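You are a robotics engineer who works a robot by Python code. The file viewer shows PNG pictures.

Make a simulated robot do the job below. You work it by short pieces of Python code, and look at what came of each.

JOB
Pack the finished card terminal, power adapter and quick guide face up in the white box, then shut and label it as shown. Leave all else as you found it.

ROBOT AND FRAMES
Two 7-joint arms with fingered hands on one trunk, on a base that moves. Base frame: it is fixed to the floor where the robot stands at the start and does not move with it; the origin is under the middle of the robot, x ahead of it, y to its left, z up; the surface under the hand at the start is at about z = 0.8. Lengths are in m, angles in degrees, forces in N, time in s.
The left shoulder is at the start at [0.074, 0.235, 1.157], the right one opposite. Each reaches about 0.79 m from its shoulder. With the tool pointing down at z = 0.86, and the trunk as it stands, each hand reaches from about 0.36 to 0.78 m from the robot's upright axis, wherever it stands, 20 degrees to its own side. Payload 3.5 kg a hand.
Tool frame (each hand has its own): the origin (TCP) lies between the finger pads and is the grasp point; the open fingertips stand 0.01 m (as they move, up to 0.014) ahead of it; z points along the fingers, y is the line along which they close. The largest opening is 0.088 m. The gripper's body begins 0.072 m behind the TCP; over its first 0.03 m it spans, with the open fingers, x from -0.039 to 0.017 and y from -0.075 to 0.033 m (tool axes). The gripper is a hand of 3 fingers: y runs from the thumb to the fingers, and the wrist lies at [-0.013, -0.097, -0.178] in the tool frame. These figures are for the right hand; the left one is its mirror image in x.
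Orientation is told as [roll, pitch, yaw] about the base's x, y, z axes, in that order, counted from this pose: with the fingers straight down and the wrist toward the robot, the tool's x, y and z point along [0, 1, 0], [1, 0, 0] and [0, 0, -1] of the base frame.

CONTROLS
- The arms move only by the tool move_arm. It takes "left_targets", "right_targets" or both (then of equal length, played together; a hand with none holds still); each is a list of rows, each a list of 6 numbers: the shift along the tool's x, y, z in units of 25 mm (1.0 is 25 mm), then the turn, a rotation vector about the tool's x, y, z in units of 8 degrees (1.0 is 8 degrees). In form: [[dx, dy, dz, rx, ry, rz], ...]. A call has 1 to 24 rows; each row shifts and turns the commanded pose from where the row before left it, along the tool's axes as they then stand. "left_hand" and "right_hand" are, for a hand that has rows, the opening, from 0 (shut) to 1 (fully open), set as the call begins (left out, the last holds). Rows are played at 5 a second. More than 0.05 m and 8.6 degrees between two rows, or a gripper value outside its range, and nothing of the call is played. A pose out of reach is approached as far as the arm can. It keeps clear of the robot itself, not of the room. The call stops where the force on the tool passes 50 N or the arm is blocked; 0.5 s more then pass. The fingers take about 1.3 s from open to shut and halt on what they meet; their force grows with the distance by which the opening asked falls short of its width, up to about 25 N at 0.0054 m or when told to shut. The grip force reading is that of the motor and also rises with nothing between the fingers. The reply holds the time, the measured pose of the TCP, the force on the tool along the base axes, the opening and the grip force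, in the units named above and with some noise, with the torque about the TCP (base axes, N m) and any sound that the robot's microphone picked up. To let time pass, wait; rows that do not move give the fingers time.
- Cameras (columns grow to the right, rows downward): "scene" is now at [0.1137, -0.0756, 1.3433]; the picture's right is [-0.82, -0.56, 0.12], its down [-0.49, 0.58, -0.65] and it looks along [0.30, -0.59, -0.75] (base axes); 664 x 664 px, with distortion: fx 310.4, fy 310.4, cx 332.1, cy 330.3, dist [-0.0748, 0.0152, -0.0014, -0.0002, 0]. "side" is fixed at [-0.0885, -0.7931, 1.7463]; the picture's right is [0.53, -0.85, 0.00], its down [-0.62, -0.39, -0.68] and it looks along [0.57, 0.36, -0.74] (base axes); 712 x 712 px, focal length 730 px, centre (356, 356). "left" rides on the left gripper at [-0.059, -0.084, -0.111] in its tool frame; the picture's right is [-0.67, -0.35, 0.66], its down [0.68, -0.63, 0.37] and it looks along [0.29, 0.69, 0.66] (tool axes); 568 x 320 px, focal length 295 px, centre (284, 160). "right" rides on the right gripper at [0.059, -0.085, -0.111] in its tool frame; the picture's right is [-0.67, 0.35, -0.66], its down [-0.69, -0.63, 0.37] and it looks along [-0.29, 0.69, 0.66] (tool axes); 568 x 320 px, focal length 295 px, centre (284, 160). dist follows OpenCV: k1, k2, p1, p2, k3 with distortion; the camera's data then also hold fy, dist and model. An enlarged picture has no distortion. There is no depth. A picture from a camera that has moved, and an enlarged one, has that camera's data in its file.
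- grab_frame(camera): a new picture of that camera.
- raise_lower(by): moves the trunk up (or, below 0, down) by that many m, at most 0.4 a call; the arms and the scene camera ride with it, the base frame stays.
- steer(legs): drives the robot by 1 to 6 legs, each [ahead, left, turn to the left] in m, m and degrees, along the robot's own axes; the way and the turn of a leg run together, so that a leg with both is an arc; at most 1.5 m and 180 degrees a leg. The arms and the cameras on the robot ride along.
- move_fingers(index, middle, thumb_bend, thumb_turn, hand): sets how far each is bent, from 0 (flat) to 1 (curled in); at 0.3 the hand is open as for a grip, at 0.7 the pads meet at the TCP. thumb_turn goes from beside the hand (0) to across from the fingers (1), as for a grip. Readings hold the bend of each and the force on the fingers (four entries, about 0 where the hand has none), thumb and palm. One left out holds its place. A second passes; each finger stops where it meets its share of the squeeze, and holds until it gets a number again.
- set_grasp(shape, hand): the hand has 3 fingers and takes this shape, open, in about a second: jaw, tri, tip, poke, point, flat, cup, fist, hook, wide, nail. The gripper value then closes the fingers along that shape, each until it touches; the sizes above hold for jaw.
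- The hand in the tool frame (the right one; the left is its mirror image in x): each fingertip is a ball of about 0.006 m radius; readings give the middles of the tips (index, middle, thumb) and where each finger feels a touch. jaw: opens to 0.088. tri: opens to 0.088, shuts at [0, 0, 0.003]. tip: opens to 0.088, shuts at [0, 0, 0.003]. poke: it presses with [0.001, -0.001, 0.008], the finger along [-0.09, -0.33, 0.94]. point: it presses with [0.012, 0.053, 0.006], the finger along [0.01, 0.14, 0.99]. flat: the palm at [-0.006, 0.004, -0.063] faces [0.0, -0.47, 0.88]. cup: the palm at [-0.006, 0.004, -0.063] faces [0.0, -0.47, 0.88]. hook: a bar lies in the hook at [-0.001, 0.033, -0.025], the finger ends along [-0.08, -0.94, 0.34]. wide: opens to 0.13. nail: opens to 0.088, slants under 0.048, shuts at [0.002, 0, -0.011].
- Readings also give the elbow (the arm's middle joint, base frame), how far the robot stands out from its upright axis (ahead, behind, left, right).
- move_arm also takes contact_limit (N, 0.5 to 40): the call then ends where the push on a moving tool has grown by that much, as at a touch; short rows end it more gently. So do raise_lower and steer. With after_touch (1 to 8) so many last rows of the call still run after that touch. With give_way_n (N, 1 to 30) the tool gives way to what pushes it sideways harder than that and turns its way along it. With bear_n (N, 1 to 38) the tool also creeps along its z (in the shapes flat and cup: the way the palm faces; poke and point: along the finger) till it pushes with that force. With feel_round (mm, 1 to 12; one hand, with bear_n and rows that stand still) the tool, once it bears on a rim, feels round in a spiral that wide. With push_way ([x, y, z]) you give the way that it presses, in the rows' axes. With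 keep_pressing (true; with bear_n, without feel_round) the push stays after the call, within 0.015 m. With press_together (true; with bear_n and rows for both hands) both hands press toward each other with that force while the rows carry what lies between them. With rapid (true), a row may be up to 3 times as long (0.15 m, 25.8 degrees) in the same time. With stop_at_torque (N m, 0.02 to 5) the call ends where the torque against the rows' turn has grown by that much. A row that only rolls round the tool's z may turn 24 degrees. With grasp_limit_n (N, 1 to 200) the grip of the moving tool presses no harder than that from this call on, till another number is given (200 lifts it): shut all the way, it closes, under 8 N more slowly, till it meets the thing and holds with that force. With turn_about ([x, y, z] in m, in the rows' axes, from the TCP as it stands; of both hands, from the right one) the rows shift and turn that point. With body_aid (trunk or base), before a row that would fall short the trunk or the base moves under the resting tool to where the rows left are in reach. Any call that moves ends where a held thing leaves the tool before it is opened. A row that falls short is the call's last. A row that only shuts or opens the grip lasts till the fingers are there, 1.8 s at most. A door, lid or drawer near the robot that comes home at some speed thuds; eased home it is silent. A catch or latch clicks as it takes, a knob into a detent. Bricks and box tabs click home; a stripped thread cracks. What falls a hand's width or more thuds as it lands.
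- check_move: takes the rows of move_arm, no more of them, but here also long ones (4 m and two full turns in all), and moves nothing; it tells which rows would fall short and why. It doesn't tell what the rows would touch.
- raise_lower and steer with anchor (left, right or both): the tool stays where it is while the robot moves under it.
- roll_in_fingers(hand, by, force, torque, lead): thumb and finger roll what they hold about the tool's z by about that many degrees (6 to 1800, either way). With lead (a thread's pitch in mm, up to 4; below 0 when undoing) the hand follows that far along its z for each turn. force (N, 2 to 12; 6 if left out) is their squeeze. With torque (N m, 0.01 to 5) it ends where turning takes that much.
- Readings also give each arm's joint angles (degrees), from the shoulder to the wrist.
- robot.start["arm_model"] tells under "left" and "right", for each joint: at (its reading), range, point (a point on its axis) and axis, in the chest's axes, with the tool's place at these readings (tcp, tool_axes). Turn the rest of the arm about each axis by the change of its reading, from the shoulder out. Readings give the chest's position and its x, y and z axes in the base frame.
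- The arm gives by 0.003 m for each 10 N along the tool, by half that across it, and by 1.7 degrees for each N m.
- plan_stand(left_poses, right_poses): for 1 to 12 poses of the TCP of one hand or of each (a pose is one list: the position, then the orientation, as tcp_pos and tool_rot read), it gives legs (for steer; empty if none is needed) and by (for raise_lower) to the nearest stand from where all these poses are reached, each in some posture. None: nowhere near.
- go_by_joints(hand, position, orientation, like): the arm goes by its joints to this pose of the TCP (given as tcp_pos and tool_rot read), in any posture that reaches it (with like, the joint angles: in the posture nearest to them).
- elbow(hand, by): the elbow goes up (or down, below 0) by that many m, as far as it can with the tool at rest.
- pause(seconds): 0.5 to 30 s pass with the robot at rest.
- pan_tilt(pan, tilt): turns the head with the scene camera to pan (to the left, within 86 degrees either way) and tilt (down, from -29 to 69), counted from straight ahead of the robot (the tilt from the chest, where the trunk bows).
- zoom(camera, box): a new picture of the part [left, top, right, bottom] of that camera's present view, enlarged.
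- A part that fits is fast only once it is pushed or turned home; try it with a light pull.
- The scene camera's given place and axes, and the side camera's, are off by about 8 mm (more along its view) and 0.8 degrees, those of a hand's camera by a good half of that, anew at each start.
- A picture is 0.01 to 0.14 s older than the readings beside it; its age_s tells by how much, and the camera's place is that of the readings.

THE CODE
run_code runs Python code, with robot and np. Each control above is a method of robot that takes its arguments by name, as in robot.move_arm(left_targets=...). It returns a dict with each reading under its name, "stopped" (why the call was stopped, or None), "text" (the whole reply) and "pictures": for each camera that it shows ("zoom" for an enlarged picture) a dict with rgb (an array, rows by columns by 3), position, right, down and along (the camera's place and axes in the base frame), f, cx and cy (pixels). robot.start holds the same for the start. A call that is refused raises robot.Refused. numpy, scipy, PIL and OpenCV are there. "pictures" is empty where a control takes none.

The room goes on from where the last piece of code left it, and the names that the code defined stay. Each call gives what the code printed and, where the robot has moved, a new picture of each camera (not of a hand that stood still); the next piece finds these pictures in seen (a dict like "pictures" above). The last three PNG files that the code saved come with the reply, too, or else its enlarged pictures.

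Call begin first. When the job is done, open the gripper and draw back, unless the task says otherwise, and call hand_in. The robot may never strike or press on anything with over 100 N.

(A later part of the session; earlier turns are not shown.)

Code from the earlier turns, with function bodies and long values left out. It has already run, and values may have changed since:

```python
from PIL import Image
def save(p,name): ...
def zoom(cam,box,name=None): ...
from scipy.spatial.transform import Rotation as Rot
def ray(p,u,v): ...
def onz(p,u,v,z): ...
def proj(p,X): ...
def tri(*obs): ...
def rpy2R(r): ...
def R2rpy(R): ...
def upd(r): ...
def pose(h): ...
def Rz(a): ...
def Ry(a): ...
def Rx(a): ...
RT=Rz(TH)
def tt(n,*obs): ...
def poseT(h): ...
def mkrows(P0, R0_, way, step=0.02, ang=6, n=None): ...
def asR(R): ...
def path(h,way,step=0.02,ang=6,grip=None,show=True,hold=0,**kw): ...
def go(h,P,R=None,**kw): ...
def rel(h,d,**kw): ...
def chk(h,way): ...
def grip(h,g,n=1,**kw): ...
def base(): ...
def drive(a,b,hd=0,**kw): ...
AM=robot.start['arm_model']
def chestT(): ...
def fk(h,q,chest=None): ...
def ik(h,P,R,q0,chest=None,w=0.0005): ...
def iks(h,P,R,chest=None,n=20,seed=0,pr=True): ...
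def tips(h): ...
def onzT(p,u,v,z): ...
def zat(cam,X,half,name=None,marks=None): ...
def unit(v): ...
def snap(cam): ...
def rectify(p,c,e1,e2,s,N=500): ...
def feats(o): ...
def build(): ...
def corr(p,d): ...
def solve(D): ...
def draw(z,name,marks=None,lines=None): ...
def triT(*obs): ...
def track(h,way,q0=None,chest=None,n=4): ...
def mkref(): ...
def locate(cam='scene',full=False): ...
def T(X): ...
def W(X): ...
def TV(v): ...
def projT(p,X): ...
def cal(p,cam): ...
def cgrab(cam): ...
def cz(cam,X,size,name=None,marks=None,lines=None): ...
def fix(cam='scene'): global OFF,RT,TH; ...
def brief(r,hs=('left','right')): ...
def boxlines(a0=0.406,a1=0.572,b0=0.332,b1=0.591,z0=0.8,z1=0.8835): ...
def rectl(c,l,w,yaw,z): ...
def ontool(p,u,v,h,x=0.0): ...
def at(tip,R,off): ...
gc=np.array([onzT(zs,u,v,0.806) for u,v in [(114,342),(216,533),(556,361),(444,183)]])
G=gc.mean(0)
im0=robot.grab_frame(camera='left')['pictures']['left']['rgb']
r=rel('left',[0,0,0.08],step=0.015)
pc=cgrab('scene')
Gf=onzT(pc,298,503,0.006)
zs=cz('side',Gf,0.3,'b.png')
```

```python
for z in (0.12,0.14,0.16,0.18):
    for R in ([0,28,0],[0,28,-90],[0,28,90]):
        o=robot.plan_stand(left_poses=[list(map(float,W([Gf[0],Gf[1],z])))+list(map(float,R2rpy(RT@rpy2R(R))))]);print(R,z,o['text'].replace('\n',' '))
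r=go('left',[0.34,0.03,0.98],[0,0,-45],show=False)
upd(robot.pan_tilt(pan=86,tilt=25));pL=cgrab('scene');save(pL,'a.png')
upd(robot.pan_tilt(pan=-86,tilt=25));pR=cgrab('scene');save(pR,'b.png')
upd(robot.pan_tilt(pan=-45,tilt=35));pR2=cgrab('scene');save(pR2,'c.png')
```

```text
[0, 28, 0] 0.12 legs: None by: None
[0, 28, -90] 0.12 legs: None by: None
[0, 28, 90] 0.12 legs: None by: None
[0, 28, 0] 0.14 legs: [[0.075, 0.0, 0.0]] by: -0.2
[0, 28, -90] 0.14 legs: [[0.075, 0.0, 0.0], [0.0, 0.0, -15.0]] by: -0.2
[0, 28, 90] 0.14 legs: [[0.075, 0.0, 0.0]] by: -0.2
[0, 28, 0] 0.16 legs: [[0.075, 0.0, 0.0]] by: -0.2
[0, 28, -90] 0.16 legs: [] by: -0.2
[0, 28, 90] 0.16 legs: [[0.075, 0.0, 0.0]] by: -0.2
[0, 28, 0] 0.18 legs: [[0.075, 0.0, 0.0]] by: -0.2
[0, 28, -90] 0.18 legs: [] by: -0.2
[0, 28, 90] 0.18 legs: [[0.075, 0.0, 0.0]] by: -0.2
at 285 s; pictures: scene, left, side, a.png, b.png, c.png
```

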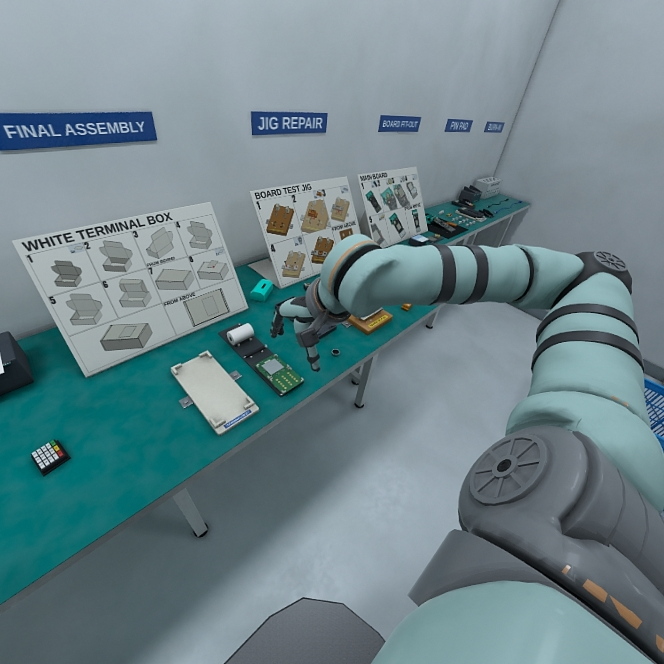

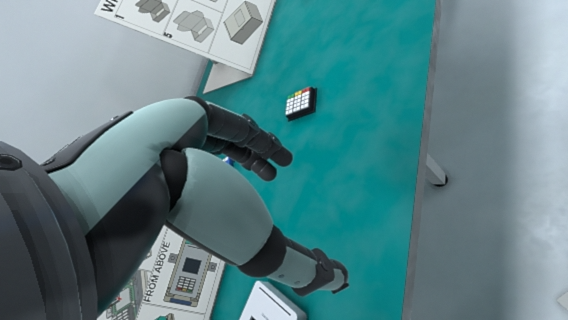

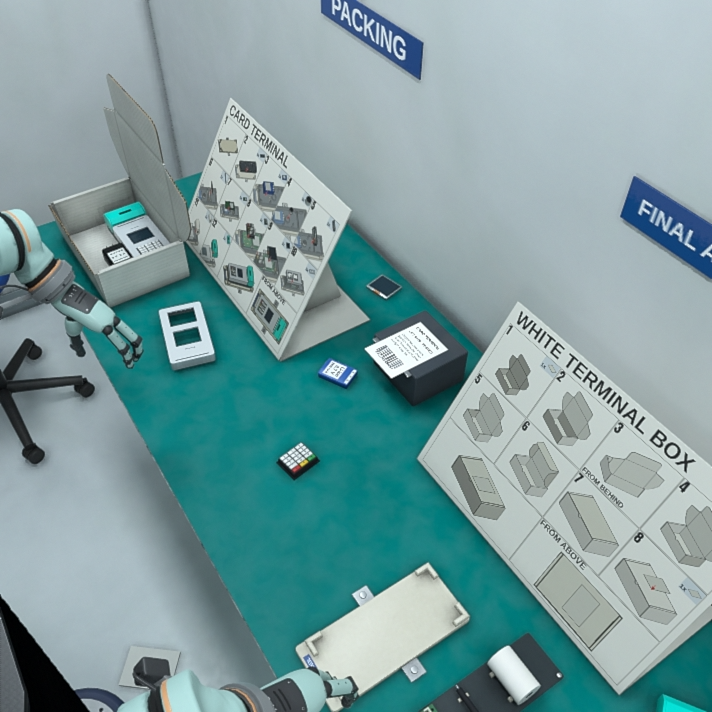

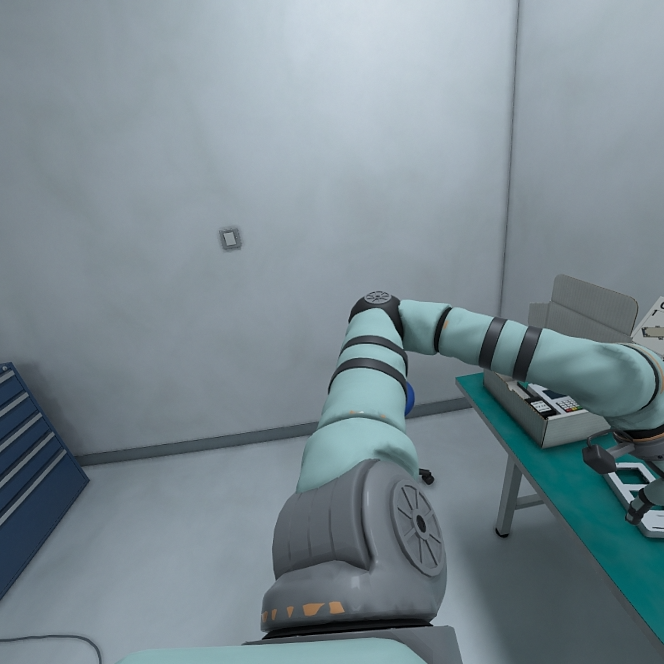

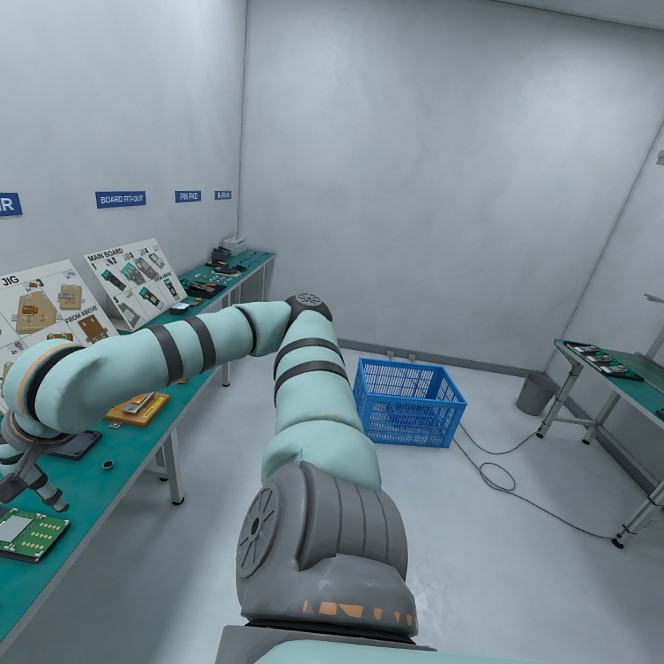

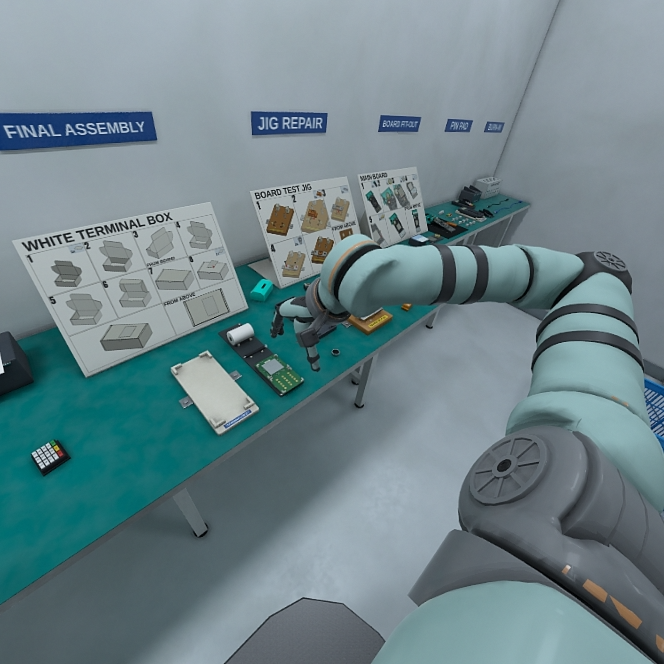

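```python
print('cabinet',onzT(pL,88,480,0),onzT(pL,0,600,0),'cable',onzT(pL,100,655,0),'wall',onzT(pL,200,452,0),'bench2',onzT(pR,618,543,0),onzT(pR,540,436,0),'crate',onzT(pR,365,443,0),onzT(pR,450,447,0))
upd(robot.pan_tilt(pan=0,tilt=55))
r=drive(-0.50,-0.25,0)
print(chestT())
CH={}
for dz in (-0.1,-0.07,-0.06):
    r=upd(robot.raise_lower(by=dz));brief(r);print(r['trunk travel left (down, up)'],r['stands out'],chestT()[0]-np.r_[base()[0],0],Rot.from_matrix(chestT()[1]).as_euler('xyz',degrees=True))
    if r['stopped']: break
```

```text
cabinet [-1.666   1.2359  0.    ] [-1.6455  0.5956  0.    ] cable [-1.0384  0.3686  0.    ] wall [-0.9719  1.3613  0.    ] bench2 [-1.6249 -1.3609  0.    ] [-1.6133 -2.1487  0.    ] crate [-0.2983 -1.8089  0.    ] [-0.8591 -1.8934  0.    ]
base (array([-0.4791, -0.2507]), np.float64(0.13445479942710392)) [0.482, 0.257, 0.6, 0.6]
t=289.4 stopped=None
 l T[-0.0567  0.0298  0.9804] rpyT[ -0.3  -0.1 -44.5] F_T[0.2 0.2 0. ] gap 0.0682 gf 0.0 ff [0.0, 0.0, 0.0, 0.0, 0.0, 0.0] J[ 45  97 -37 125 111 -54  13]
 r T[-0.0628 -0.548   1.0032] rpyT[-0.  -0.1  0. ] F_T[-0.6 -0.7  0.7] gap 0.0830 gf 0.0 ff [0.1, 0.1, 0.0, 0.2, 0.1, 0.1] J[ 36  97 -21 137  90 -80  85]
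  >> stops so far: 1, the hardest at 51 N
(array([-0.4701, -0.248 ,  1.1475]), array([[ 0.9898, -0.0024,  0.142 ],
       [ 0.0024,  1.    ,  0.0004],
       [-0.142 ,  0.    ,  0.9899]]))
t=291.1 stopped=None
 l T[-0.055   0.03    0.8814] rpyT[ -0.3   0.  -44.5] F_T[ 0.6  0.4 -0.2] gap 0.0682 gf 0.1 ff [0.0, 0.0, 0.1, 0.0, 0.1, 0.0] J[ 36 116 -24 133 119 -38   4]
 r T[-0.0625 -0.5482  0.9028] rpyT[-0.1  0.  -0.1] F_T[-0.1  0.7 -0.2] gap 0.0830 gf 0.0 ff [0.0, 0.0, 0.0, 0.0, 0.0, 0.0] J[ 25 141 -16 144  80 -33  88]
  >> stops so far: 1, the hardest at 51 N
[-0.124, 0.331] [0.482, 0.257, 0.591, 0.509] [0.0551 0.0039 1.0367] [-0.0673 16.5687  0.1279]
t=292.6 stopped=None
 l T[-0.0566  0.0295  0.8117] rpyT[ -0.2   0.  -44.5] F_T[ 0.5  0.8 -0.3] gap 0.0682 gf 0.0 ff [0.1, 0.1, 0.0, 0.0, 0.0, 0.0] J[ 58 131 -41 141 131 -31  -8]
 r T[-0.0477 -0.5484  0.775 ] rpyT[0.2 7.1 0.1] F_T[-0.2  0.9 -0.3] gap 0.0830 gf 0.0 ff [0.0, 0.1, 0.0, 0.0, 0.0, 0.0] J[ 24 147 -17 144  76 -27  91]
  >> stops so far: 1, the hardest at 51 N | the right hand was carried 0.016 m aside
[-0.054, 0.401] [0.502, 0.257, 0.565, 0.487] [0.0909 0.0025 0.9545] [-0.0076 24.0615  0.1375]
t=293.8 stopped=None
 l T[-0.0523  0.0301  0.7502] rpyT[ -0.9   0.4 -44.4] F_T[-0.5  0.2 -0.1] gap 0.0682 gf 0.0 ff [0.0, 0.0, 0.0, 0.0, 0.0, 0.0] J[ 60 148 -41 144 164 -25 -40]
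 r T[-0.0405 -0.5488  0.67  ] rpyT[ 0.1 14.1  0.1] F_T[ 0.1  0.3 -0.2] gap 0.0830 gf 0.0 ff [0.0, 0.0, 0.1, 0.0, 0.1, 0.0] J[ 25 147 -17 145  78 -26  89]
  >> right hand out of reach, approached as far as the arm can: row 1 | stops so far: 1, the hardest at 51 N
[0.0, 0.455] [0.512, 0.257, 0.512, 0.484] [0.1248 0.0034 0.8831] [-0.0393 31.0508  0.1199]
at 294 s; pictures: scene, right, left, side
```

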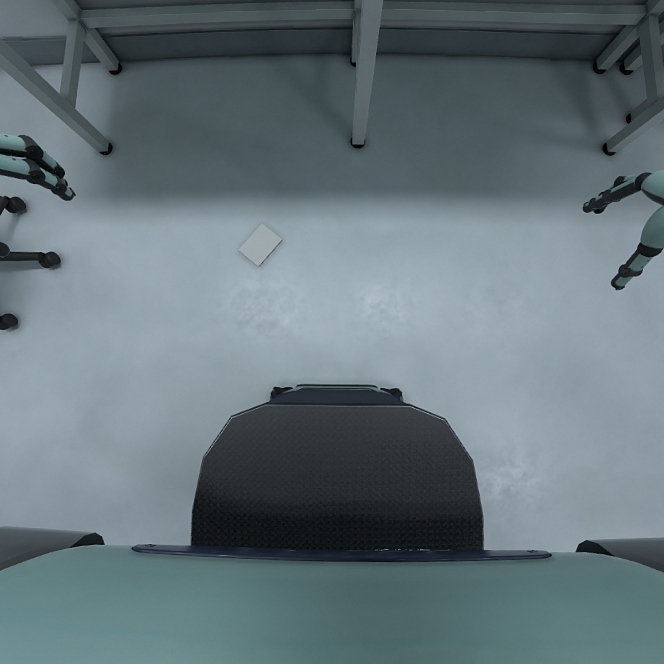

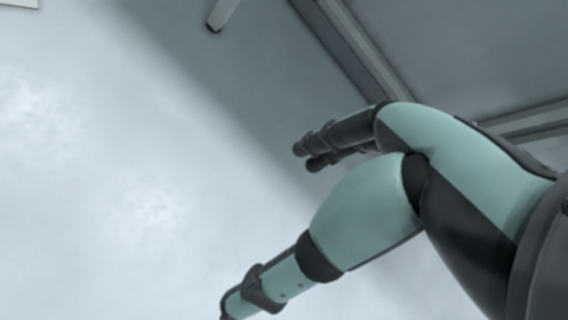

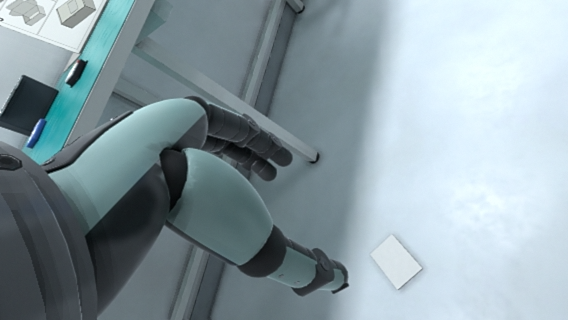

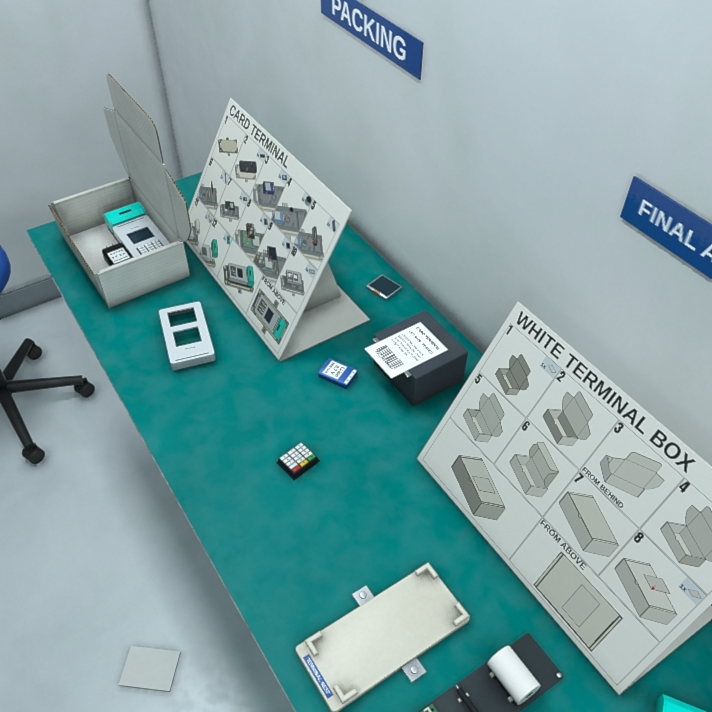

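```python
from scipy.optimize import minimize
cp,cR=chestT();bp=np.r_[base()[0],0];CLOW=(cp-bp,Rz(-base()[1])@cR)
rg=np.array(AM['left']['range'])
def lowest(off,xy=None,n=12,h='left'):
    best=None;rng=np.random.default_rng(1)
    for i in range(n):
        q0=np.r_[rng.uniform([10,-15,-60,5],[45,10,60,30]),rng.uniform(-120,120,3)]
        def f(q):
            P,R,_=fk(h,q,CLOW);X=P+R@off
            return X[2]+(0 if xy is None else 30*np.sum((X[:2]-xy)**2))
        s=minimize(f,q0,bounds=list(zip(rg[:,0]+1,rg[:,1]-1)),method='L-BFGS-B',options=dict(maxiter=300,gtol=1e-7,eps=1e-3))
        if best is None or s.fun<best.fun: best=s
    P,R,pts=fk(h,best.x,CLOW);print('off',off,'X',P+R@off,'rpy',np.round(R2rpy(R)),'q',np.round(best.x),'elbow',pts[3],'wrist',pts[5]);return best.x
for off in ([0,0,0.003],[0.01,0.074,-0.004],[0.01,0.09,-0.014],[0,-0.05,0.001]):
    lowest(np.array(off),n=4)
for xy in ([0.33,0.25],[0.36,0.0],[0.35,0.08],[0.2,0.35]):
    lowest(np.array([0,0,0.003]),np.array(xy),n=4)
```

```text
off [0.    0.    0.003] X [0.1674 0.2445 0.066 ] rpy [ 4. 28. 84.] q [ 32.  -3.  90.  11.  49.   5. -52.] elbow [0.1674 0.2445 0.5589] wrist [0.1674 0.2445 0.2715]
off [ 0.01   0.074 -0.004] X [0.1674 0.2445 0.0277] rpy [   1.   44. -163.] q [ 32.   8. -90.  11. -37. -13. -22.] elbow [0.1674 0.2445 0.5588] wrist [0.1674 0.2445 0.2715]
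off [ 0.01   0.09  -0.014] X [0.1674 0.2445 0.023 ] rpy [   1.   49. -176.] q [ 32.   8. -90.  11. -53. -16. -17.] elbow [0.1674 0.2445 0.5588] wrist [0.1674 0.2445 0.2715]
off [ 0.    -0.05   0.001] X [0.1674 0.2445 0.0862] rpy [   4.   15. -122.] q [ 32.   8. -90.  11. -24.  20. -10.] elbow [0.1674 0.2445 0.5588] wrist [0.1674 0.2445 0.2715]
off [0.    0.    0.003] X [0.3267 0.2499 0.0817] rpy [-8. 25. 72.] q [ 42.  -0.  80.  11.  58.   6. -55.] elbow [0.2301 0.2461 0.565 ] wrist [0.2864 0.2482 0.2832]
off [0.    0.    0.003] X [0.3559 0.0054 0.1256] rpy [ 14.   8. -78.] q [  50.   -6.  -84.   11. -105.   -7.  124.] elbow [0.2429 0.1526 0.5822] wrist [0.3091 0.0667 0.3161]
off [0.    0.    0.003] X [0.3462 0.0835 0.1025] rpy [-10.  41.  91.] q [ 46.  -1. -70.  11.  19. -17. 171.] elbow [0.2384 0.1824 0.5732] wrist [0.3012 0.1248 0.2988]
off [0.    0.    0.003] X [0.1993 0.3478 0.0734] rpy [ 6. 21. 58.] q [ 31.   6.  60.  11.  54.   6. -54.] elbow [0.1794 0.2839 0.5617] wrist [0.1911 0.321  0.277 ]
at 294 s; pictures: none, as the robot has not moved
```

```python
def gob(PL,RL,PR,RR,step=0.02,ang=6,hold=0,show=True,**kw):
    (pl,rl),(pr,rr)=poseT('left'),poseT('right')
    RL=rl if RL is None else asR(RL);RR=rr if RR is None else asR(RR)
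    n=max(len(mkrows(pl,rl,[(PL,RL)],step,ang)),len(mkrows(pr,rr,[(PR,RR)],step,ang)))
    A=mkrows(pl,rl,[(PL,RL)],n=n)+[[0.]*6]*hold;B=mkrows(pr,rr,[(PR,RR)],n=n)+[[0.]*6]*hold
    for i in range(0,len(A),24):
        r=upd(robot.move_arm(left_targets=A[i:i+24],right_targets=B[i:i+24],**kw))
        if r['stopped']: break
    if show: brief(r)
    return r
class Halt(Exception): pass
def ok(r):
    if r['stopped'] or 'out of reach' in r['text'] or 'heard' in r['text']:
        brief(r); raise Halt(str(r['stopped']))
    return r
r=upd(robot.raise_lower(by=0.23));print(r['stopped'],r['trunk travel left (down, up)'])
a0,b0=base()[0]
r=gob([a0+0.42,b0+0.30,1.0],[0,0,-20],[a0+0.42,b0-0.30,1.0],[0,0,20])
r=drive(-0.15,-1.05,0)
upd(robot.pan_tilt(pan=0,tilt=40));fix();print(base())
z=cz('scene',[0.62,-0.95,0.82],0.75,'a.png')
upd(robot.pan_tilt(pan=-45,tilt=25))
z=cz('scene',[0.62,-1.75,0.82],0.8,'b.png');z=cz('scene',[0.62,-2.6,0.82],0.9,'c.png')
```

```text
None [-0.23, 0.225]
t=299.7 stopped=None
 l T[-0.0589  0.0494  1.0003] rpyT[  0.2   0.  -20.2] F_T[ 0.4 -0.4 -0.2] gap 0.0682 gf 0.0 ff [0.0, 0.0, 0.0, 0.1, 0.1, 0.0] J[ 35 100 -25 132  94 -61  51]
 r T[-0.0596 -0.5515  1.0008] rpyT[ 0.  0. 20.] F_T[-0.1  0.5  0.3] gap 0.0830 gf 0.2 ff [0.1, 0.0, 0.1, 0.0, 0.0, 0.0] J[-28 117  30 127  95 -42  46]
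  >> stops so far: 1, the hardest at 51 N
base (array([-0.1406, -1.0447]), np.float64(0.03445479942710605)) [0.487, 0.265, 0.603, 0.585]
t=304.8 stopped=None
 l T[ 0.2865 -0.7491  0.9997] rpyT[  0.2   0.  -20.2] F_T[-0.2 -0.8  0.1] gap 0.0682 gf 0.1 ff [0.0, 0.0, 0.0, 0.0, 0.0, 0.0] J[ 35 100 -25 132  94 -61  51]
 r T[ 0.2844 -1.3511  1.0012] rpyT[ 0.1  0.  20. ] F_T[-0.1  0.7  0. ] gap 0.0830 gf 0.1 ff [0.1, 0.0, 0.1, 0.0, 0.0, 0.0] J[-28 117  30 127  95 -42  46]
  >> stops so far: 1, the hardest at 51 N
world->odo shift [0.0009 0.0031 0.0002] turn 0.11 n [401] rms 0.17
(array([-0.1415, -1.0477]), np.float64(-0.08013846091086663))
at 308 s; pictures: scene, right, left, side, a.png, b.png, c.png
```

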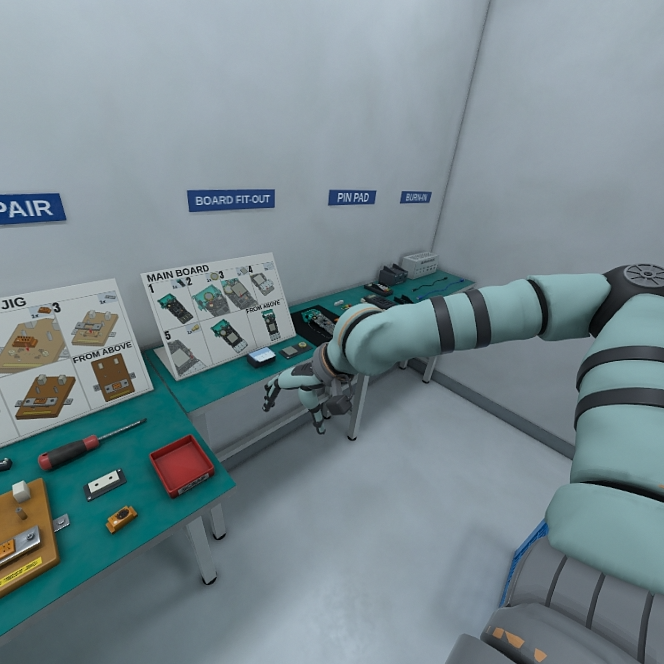

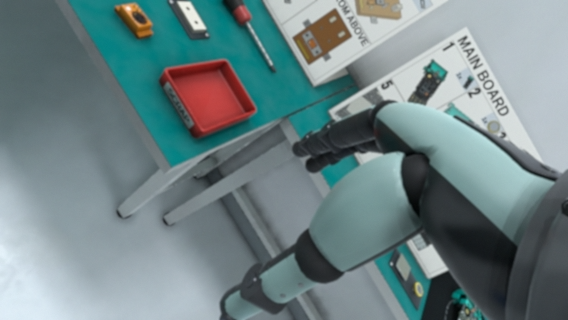

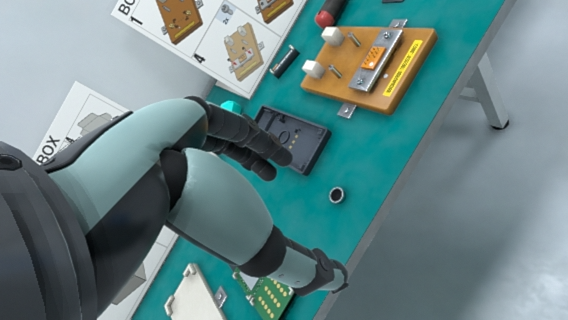

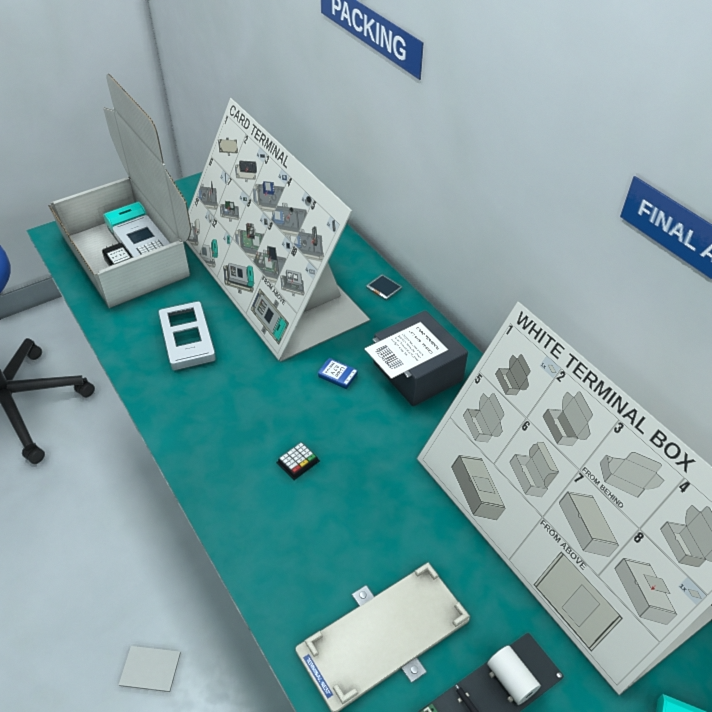

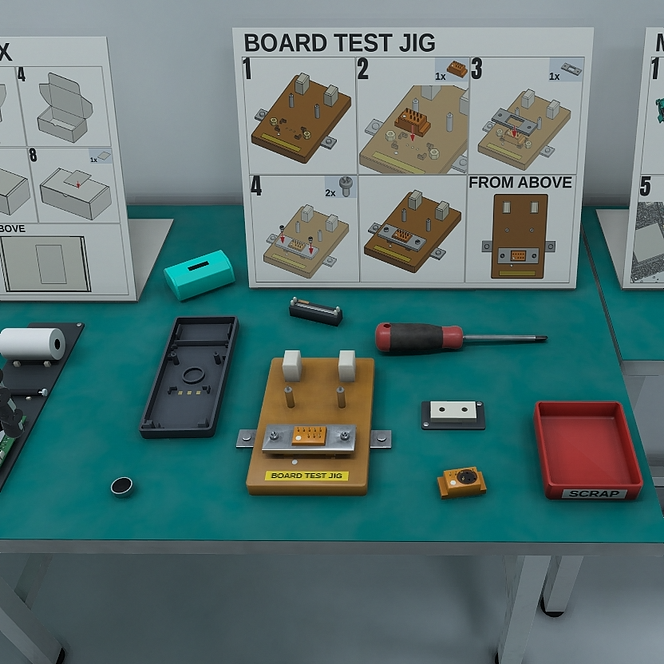

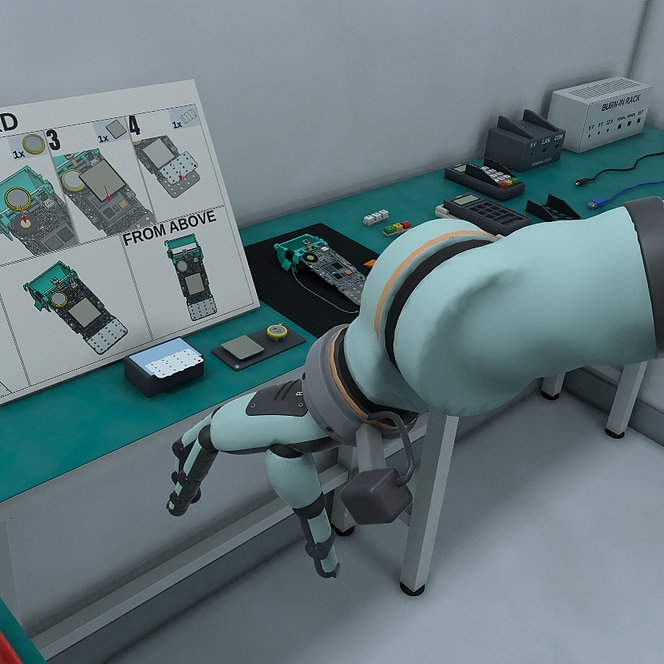

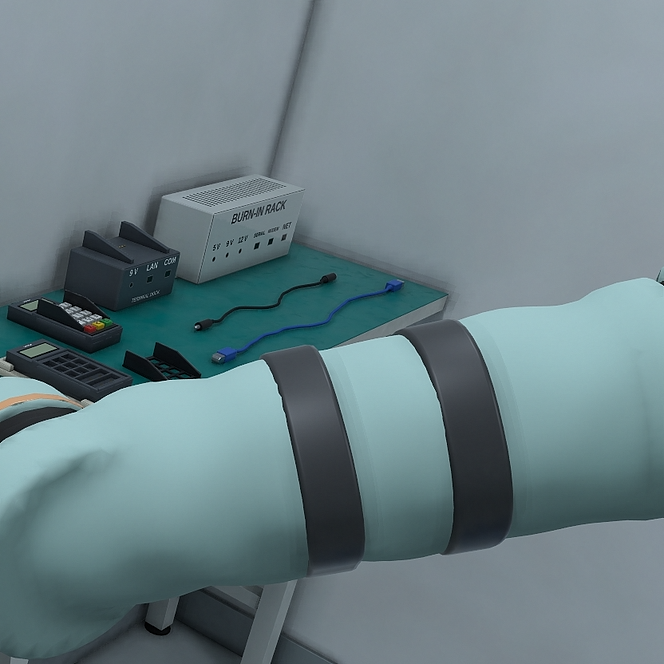

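```python
r=ok(drive(-0.02,-1.0,0))
upd(robot.pan_tilt(pan=5,tilt=42));fix();print(base())
ORIG={}
ORIG['shell']=cz('scene',[0.56,-0.87,0.81],0.26,'a.png');ORIG['driver']=cz('scene',[0.63,-1.2,0.81],0.28,'b.png');ORIG['all']=cgrab('scene')
zl=cz('left',[0.56,-0.87,0.81],0.2,'c.png')
```

```text
base (array([-0.0102, -0.9999]), np.float64(-0.08013846091086663)) [0.489, 0.265, 0.604, 0.583]
t=309.2 stopped=None
 l T[ 0.4142 -0.7049  0.9992] rpyT[  0.    0.  -20.7] F_T[ 0.  -0.1 -0.6] gap 0.0682 gf 0.1 ff [0.1, 0.0, 0.0, 0.0, 0.0, 0.0] J[ 35 100 -25 132  94 -61  51]
 r T[ 0.4117 -1.3073  1.0013] rpyT[ 0.1  0.1 19.6] F_T[ 1.2 -0.7  0.8] gap 0.0830 gf 0.1 ff [0.0, 0.1, 0.0, 0.0, 0.0, 0.0] J[-28 117  30 127  95 -42  46]
  >> stops so far: 1, the hardest at 51 N
world->odo shift [-0.001  -0.0003  0.0002] turn -0.01 n [399] rms 0.19
(array([-0.0095, -0.9997]), np.float64(-0.06833603801690202))
at 311 s; pictures: scene, right, left, side, a.png, b.png, c.png
```

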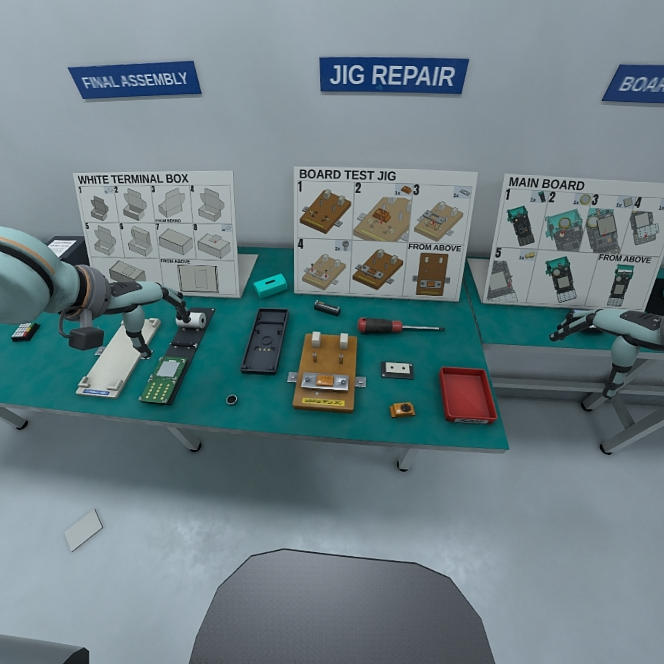

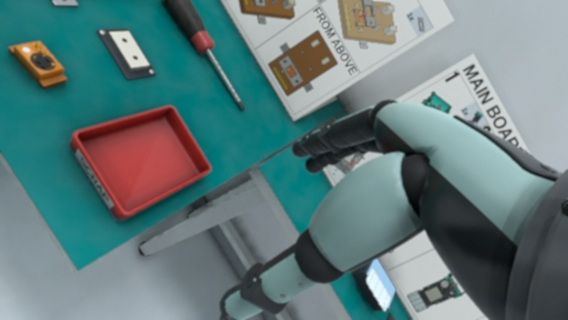

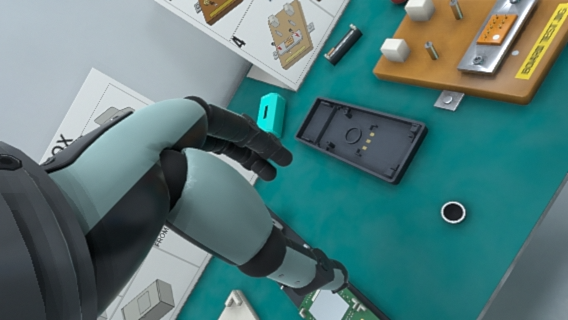

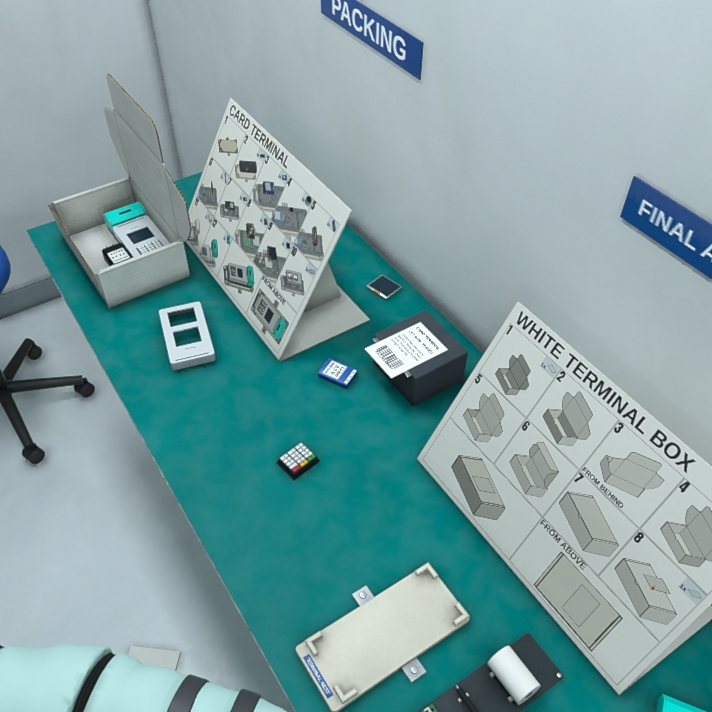

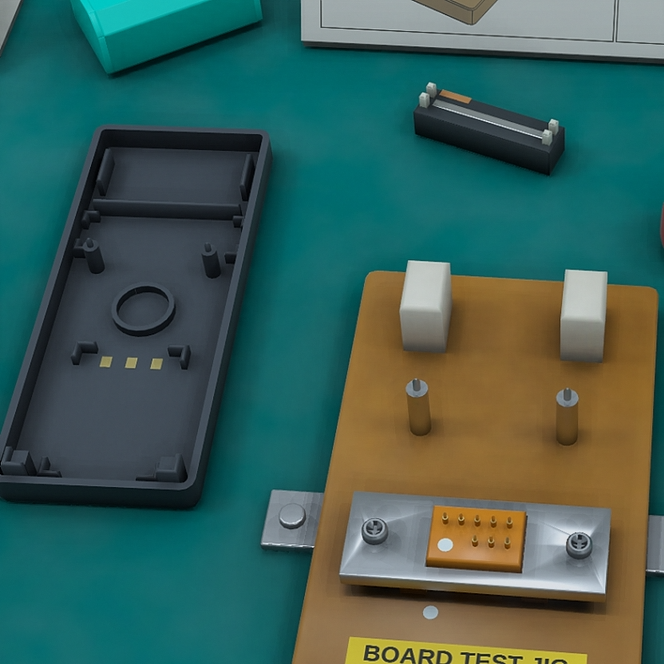

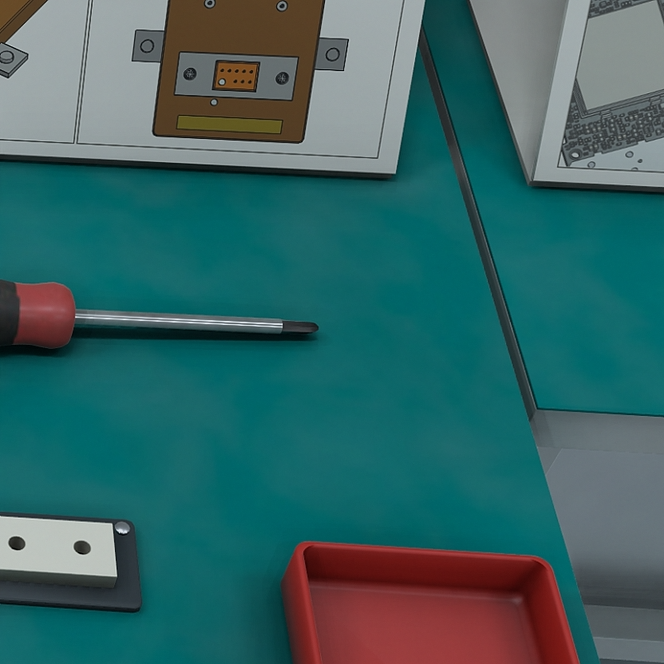

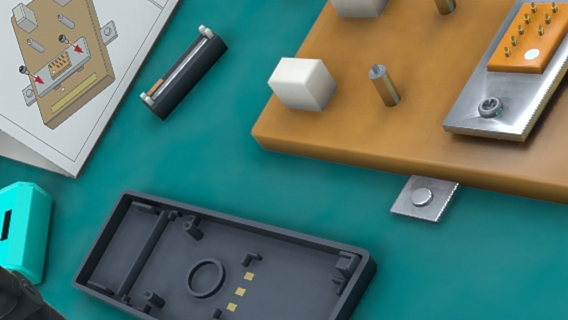

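```python
zs_=ORIG['shell']
print(triT((zs_,131,363),(zl,240,292)),triT((zs_,271,131),(zl,123,190)),triT((zs_,200,488),(zl,375,251)))
sh=np.array([onzT(zs_,u,v,0.814) for u,v in [(96,124),(272,130),(200,489),(-9,480)]]);print(sh)
SH=sh.mean(0);ax=unit(sh[0]+sh[1]-sh[2]-sh[3]);SHY=np.degrees(np.arctan2(ax[1],ax[0]));print('shell',SH,SHY)
pa=ORIG['all'];DB=onzT(pa,359.5,325,0.815);DT=onzT(ORIG['driver'],319,327,0.812);print('driver butt',DB,'tip',DT,np.linalg.norm(DT-DB))
ORIG['driver2']=cz('scene',(DB+DT)/2,0.26,'b.png')
print('ring',onzT(pa,232,400,0.805),'edge',onzT(pa,260,434,0.8),onzT(pa,480,449,0.8))
r=upd(robot.set_grasp(shape='jaw',hand='left'))
r=ok(go('left',[SH[0],SH[1]+0.065,0.90],[0,0,-90],grip=0.05,grasp_limit_n=10,hold=1))
r=ok(go('left',[SH[0],SH[1]+0.065,0.818],step=0.008,contact_limit=3));print(tips('left'))
r=go('left',[SH[0],SH[1]+0.040,0.818],step=0.003,contact_limit=2.5);print(tips('left'),r.get('left_touch'))
z=cz('scene',SH,0.26,'a.png',lines=[list(sh)+[sh[0]]])
```

```text
(array([ 0.5425, -0.7908,  0.8053]), [0.0003, 0.0003]) (array([ 0.6647, -0.8239,  0.8143]), [0.0004, 0.0004]) (array([ 0.4814, -0.8328,  0.8137]), [0.0005, 0.0005])
[[ 0.6623 -0.7475  0.814 ]
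 [ 0.665  -0.8243  0.814 ]
 [ 0.4815 -0.8329  0.814 ]
 [ 0.4786 -0.7561  0.814 ]]
shell [ 0.5718 -0.7902  0.814 ] 2.691285605941563
driver butt [ 0.6248 -0.9974  0.815 ] tip [ 0.6327 -1.1957  0.812 ] 0.19854109498504105
ring [ 0.4135 -0.7561  0.805 ] edge [ 0.3529 -0.827   0.8   ] [ 0.3587 -1.2243  0.8   ]
t=315.7 stopped=None
 l T[ 0.5723 -0.7264  0.8986] rpyT[ -0.1  -0.1 -90.1] F_T[-0.2  0.5  0.2] gap 0.0031 gf 0.2 ff [0.0, 0.0, 0.1, 0.0, 0.1, 0.1] J[  63   48  -37   55  134 -105  -46]
  >> stops so far: 1, the hardest at 51 N
t=319.3 stopped=None
 l T[ 0.5704 -0.7228  0.8198] rpyT[ -0.1  -0.1 -90.1] F_T[ 0.2  1.1 -0.1] gap 0.0031 gf 0.1 ff [0.1, 0.0, 0.0, 0.1, 0.0, 0.0] J[ 60  42 -36  45 127 -99 -58]
  >> stops so far: 1, the hardest at 51 N
[[ 0.5654 -0.7306  0.817 ]
 [ 0.5792 -0.7306  0.8154]
 [ 0.5703 -0.714   0.8164]]
t=321.8 stopped=stopped in row 10 (left hand): the force on the tool changed by as much as was asked; the commanded pose now lies on the row's line, as far along as the tool got
 l T[ 0.5737 -0.7445  0.8195] rpyT[ -0.1  -0.1 -90.1] F_T[-0.4  1.   1.5] gap 0.0034 gf 0.0 ff [0.1, 1.9, 0.0, 0.0, 0.1, 0.0] J[ 60  41 -37  47 126 -97 -56]
  >> stops so far: 1, the hardest at 51 N
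[[ 0.5687 -0.7523  0.8167]
 [ 0.5825 -0.7523  0.8166]
 [ 0.5736 -0.7357  0.8161]] [None, [0.01, 0.0172, 0.0054], None]
at 322 s; pictures: scene, left, side, b.png, a.png
```

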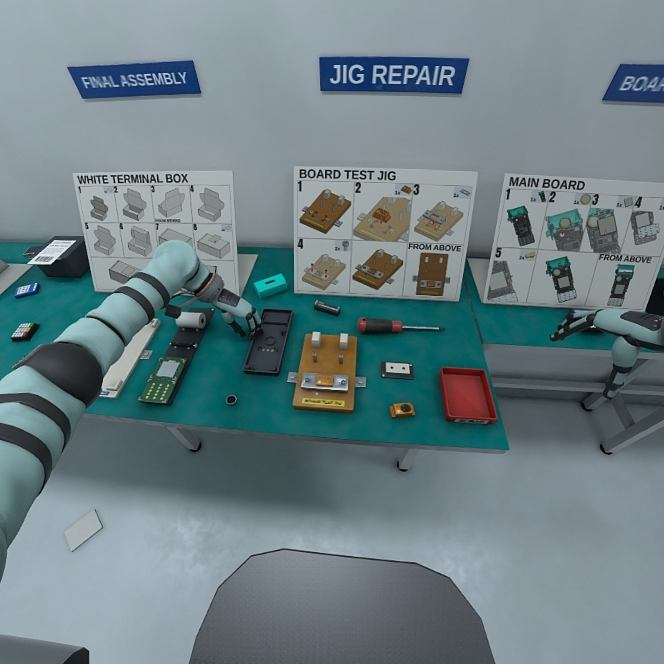

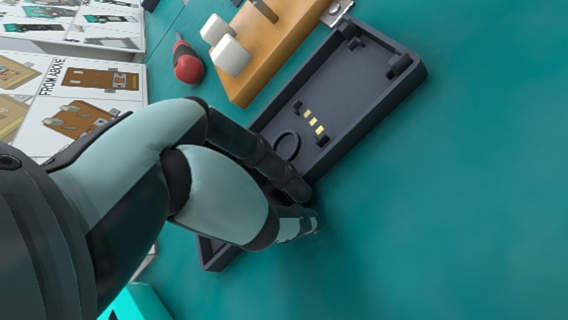

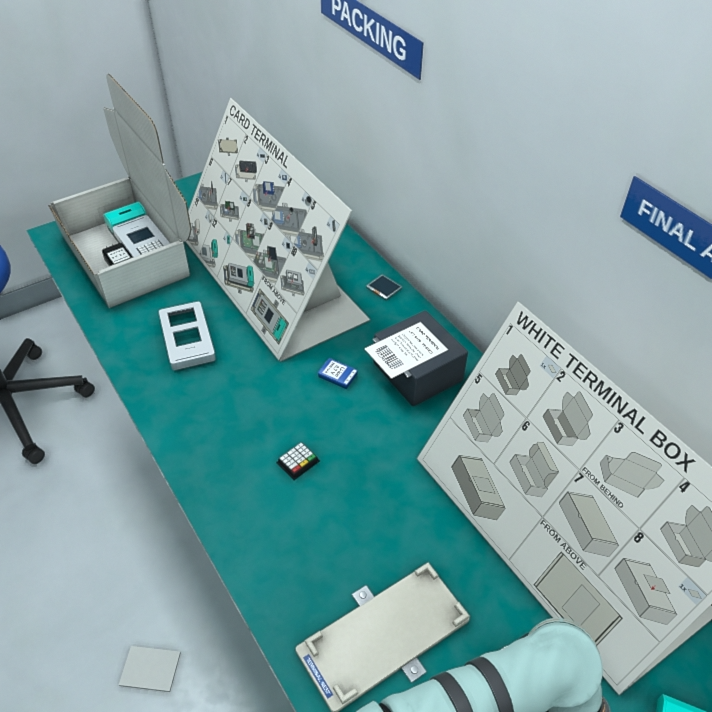

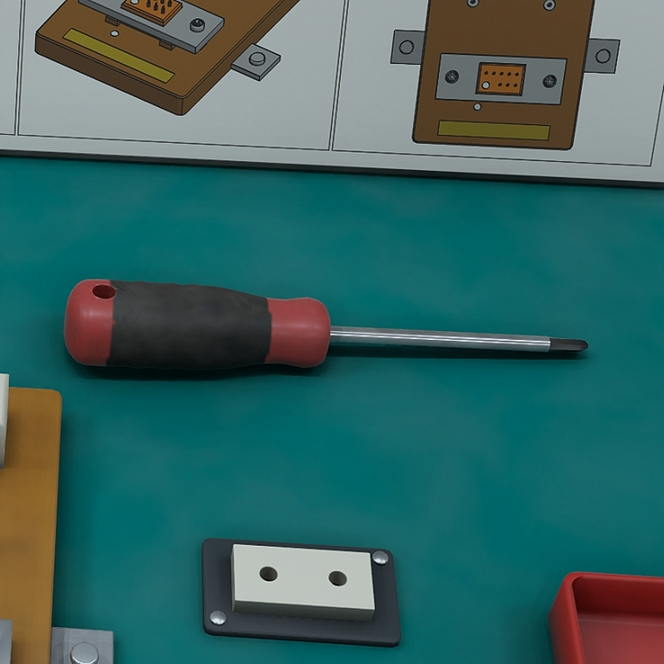

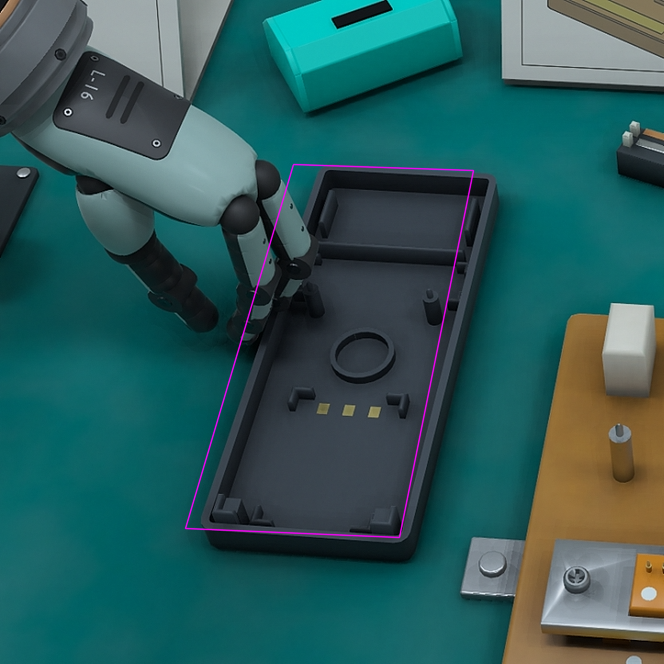

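```python
r=ok(rel('left',[0,0.008,0.02],step=0.008,show=False));r=ok(go('left',[0.44,-0.70,1.0],[0,0,-30],show=False))
def best(h,P,R,chest,n=8):
    rng=np.random.default_rng(0);rg=np.array(AM[h]['range']);out=[]
    for i in range(n):
        q0=np.r_[rng.uniform([25,0,-70,20],[60,20,30,60]),rng.uniform(-140,140,3)]
        q,e=ik(h,np.array(P,float),R,q0,chest)
        if e<0.01: out.append(q)
    return out
for x0,yf in [(0.38,-0.04),(0.42,-0.04)]:
  for beta in (5,20):
    lam=5;L=0.15;d=np.array([0,np.sin(np.radians(lam)),-np.cos(np.radians(lam))]);P=np.array([x0,yf-0.007,0])-L*d
    o=best('right',P,[lam+beta,0,0],CLOW,5);print('R',x0,yf,beta,P,[np.round(q).astype(int).tolist() for q in o[:3]],fk('right',o[0],CLOW)[2][5] if o else '')
  for inc in (35,45):
    L=0.16;R=rpy2R([0,inc,90]);P=np.array([x0,yf+0.09,0.002])-L*R[:,2]
    o=best('left',P,R,CLOW,5);print('L',x0,inc,P,[np.round(q).astype(int).tolist() for q in o[:3]],fk('left',o[0],CLOW)[2][5] if o else '')
```

```text
R 0.38 -0.04 5 [ 0.38   -0.0601  0.1494] [[29, 3, -35, 43, 99, 23, -72], [27, -19, 25, 43, -65, 7, 41], [26, -16, 16, 43, -32, 5, 17]] [ 0.283  -0.1036  0.3223]
R 0.38 -0.04 20 [ 0.38   -0.0601  0.1494] [[36, 11, -59, 37, 75, 23, -13], [29, 2, -24, 36, -162, -12, -153], [31, 6, -36, 36, -132, -15, -170]] [ 0.2831 -0.1469  0.3053]
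L 0.38 35 [0.38   0.1418 0.1331] [[34, 1, -9, 42, 162, 52, -81], [46, 18, -68, 42, -162, 46, -47], [71, 11, -143, 42, 74, -19, -170]] [0.3672 0.1644 0.3343]
L 0.38 45 [0.38   0.1631 0.1151] [[55, 15, -107, 24, 107, -15, 115], [43, 11, -35, 23, -146, 32, -90], [51, 16, -85, 24, 85, -21, 117]] [0.3674 0.2203 0.3093]
R 0.42 -0.04 5 [ 0.42   -0.0601  0.1494] [[37, 4, -44, 36, 107, 25, -67], [33, -4, -15, 35, -87, -14, 116], [36, -19, 36, 36, -73, 8, 42]] [ 0.323  -0.1036  0.3224]
R 0.42 -0.04 20 [ 0.42   -0.0601  0.1494] [[44, 9, -69, 27, 77, 24, -2], [37, 2, -26, 27, -162, -14, -147], [41, 7, -53, 27, -112, -19, -167]] [ 0.3231 -0.1469  0.3053]
L 0.42 35 [0.42   0.1418 0.1331] [[44, 0, -2, 28, 162, 47, -83], [50, 12, -57, 29, -158, 43, -60], [64, 12, -117, 29, -109, 28, -38]] [0.4072 0.1644 0.3343]
L 0.42 45 [0.42   0.1631 0.1151] []
at 326 s; pictures: scene, left, side
```

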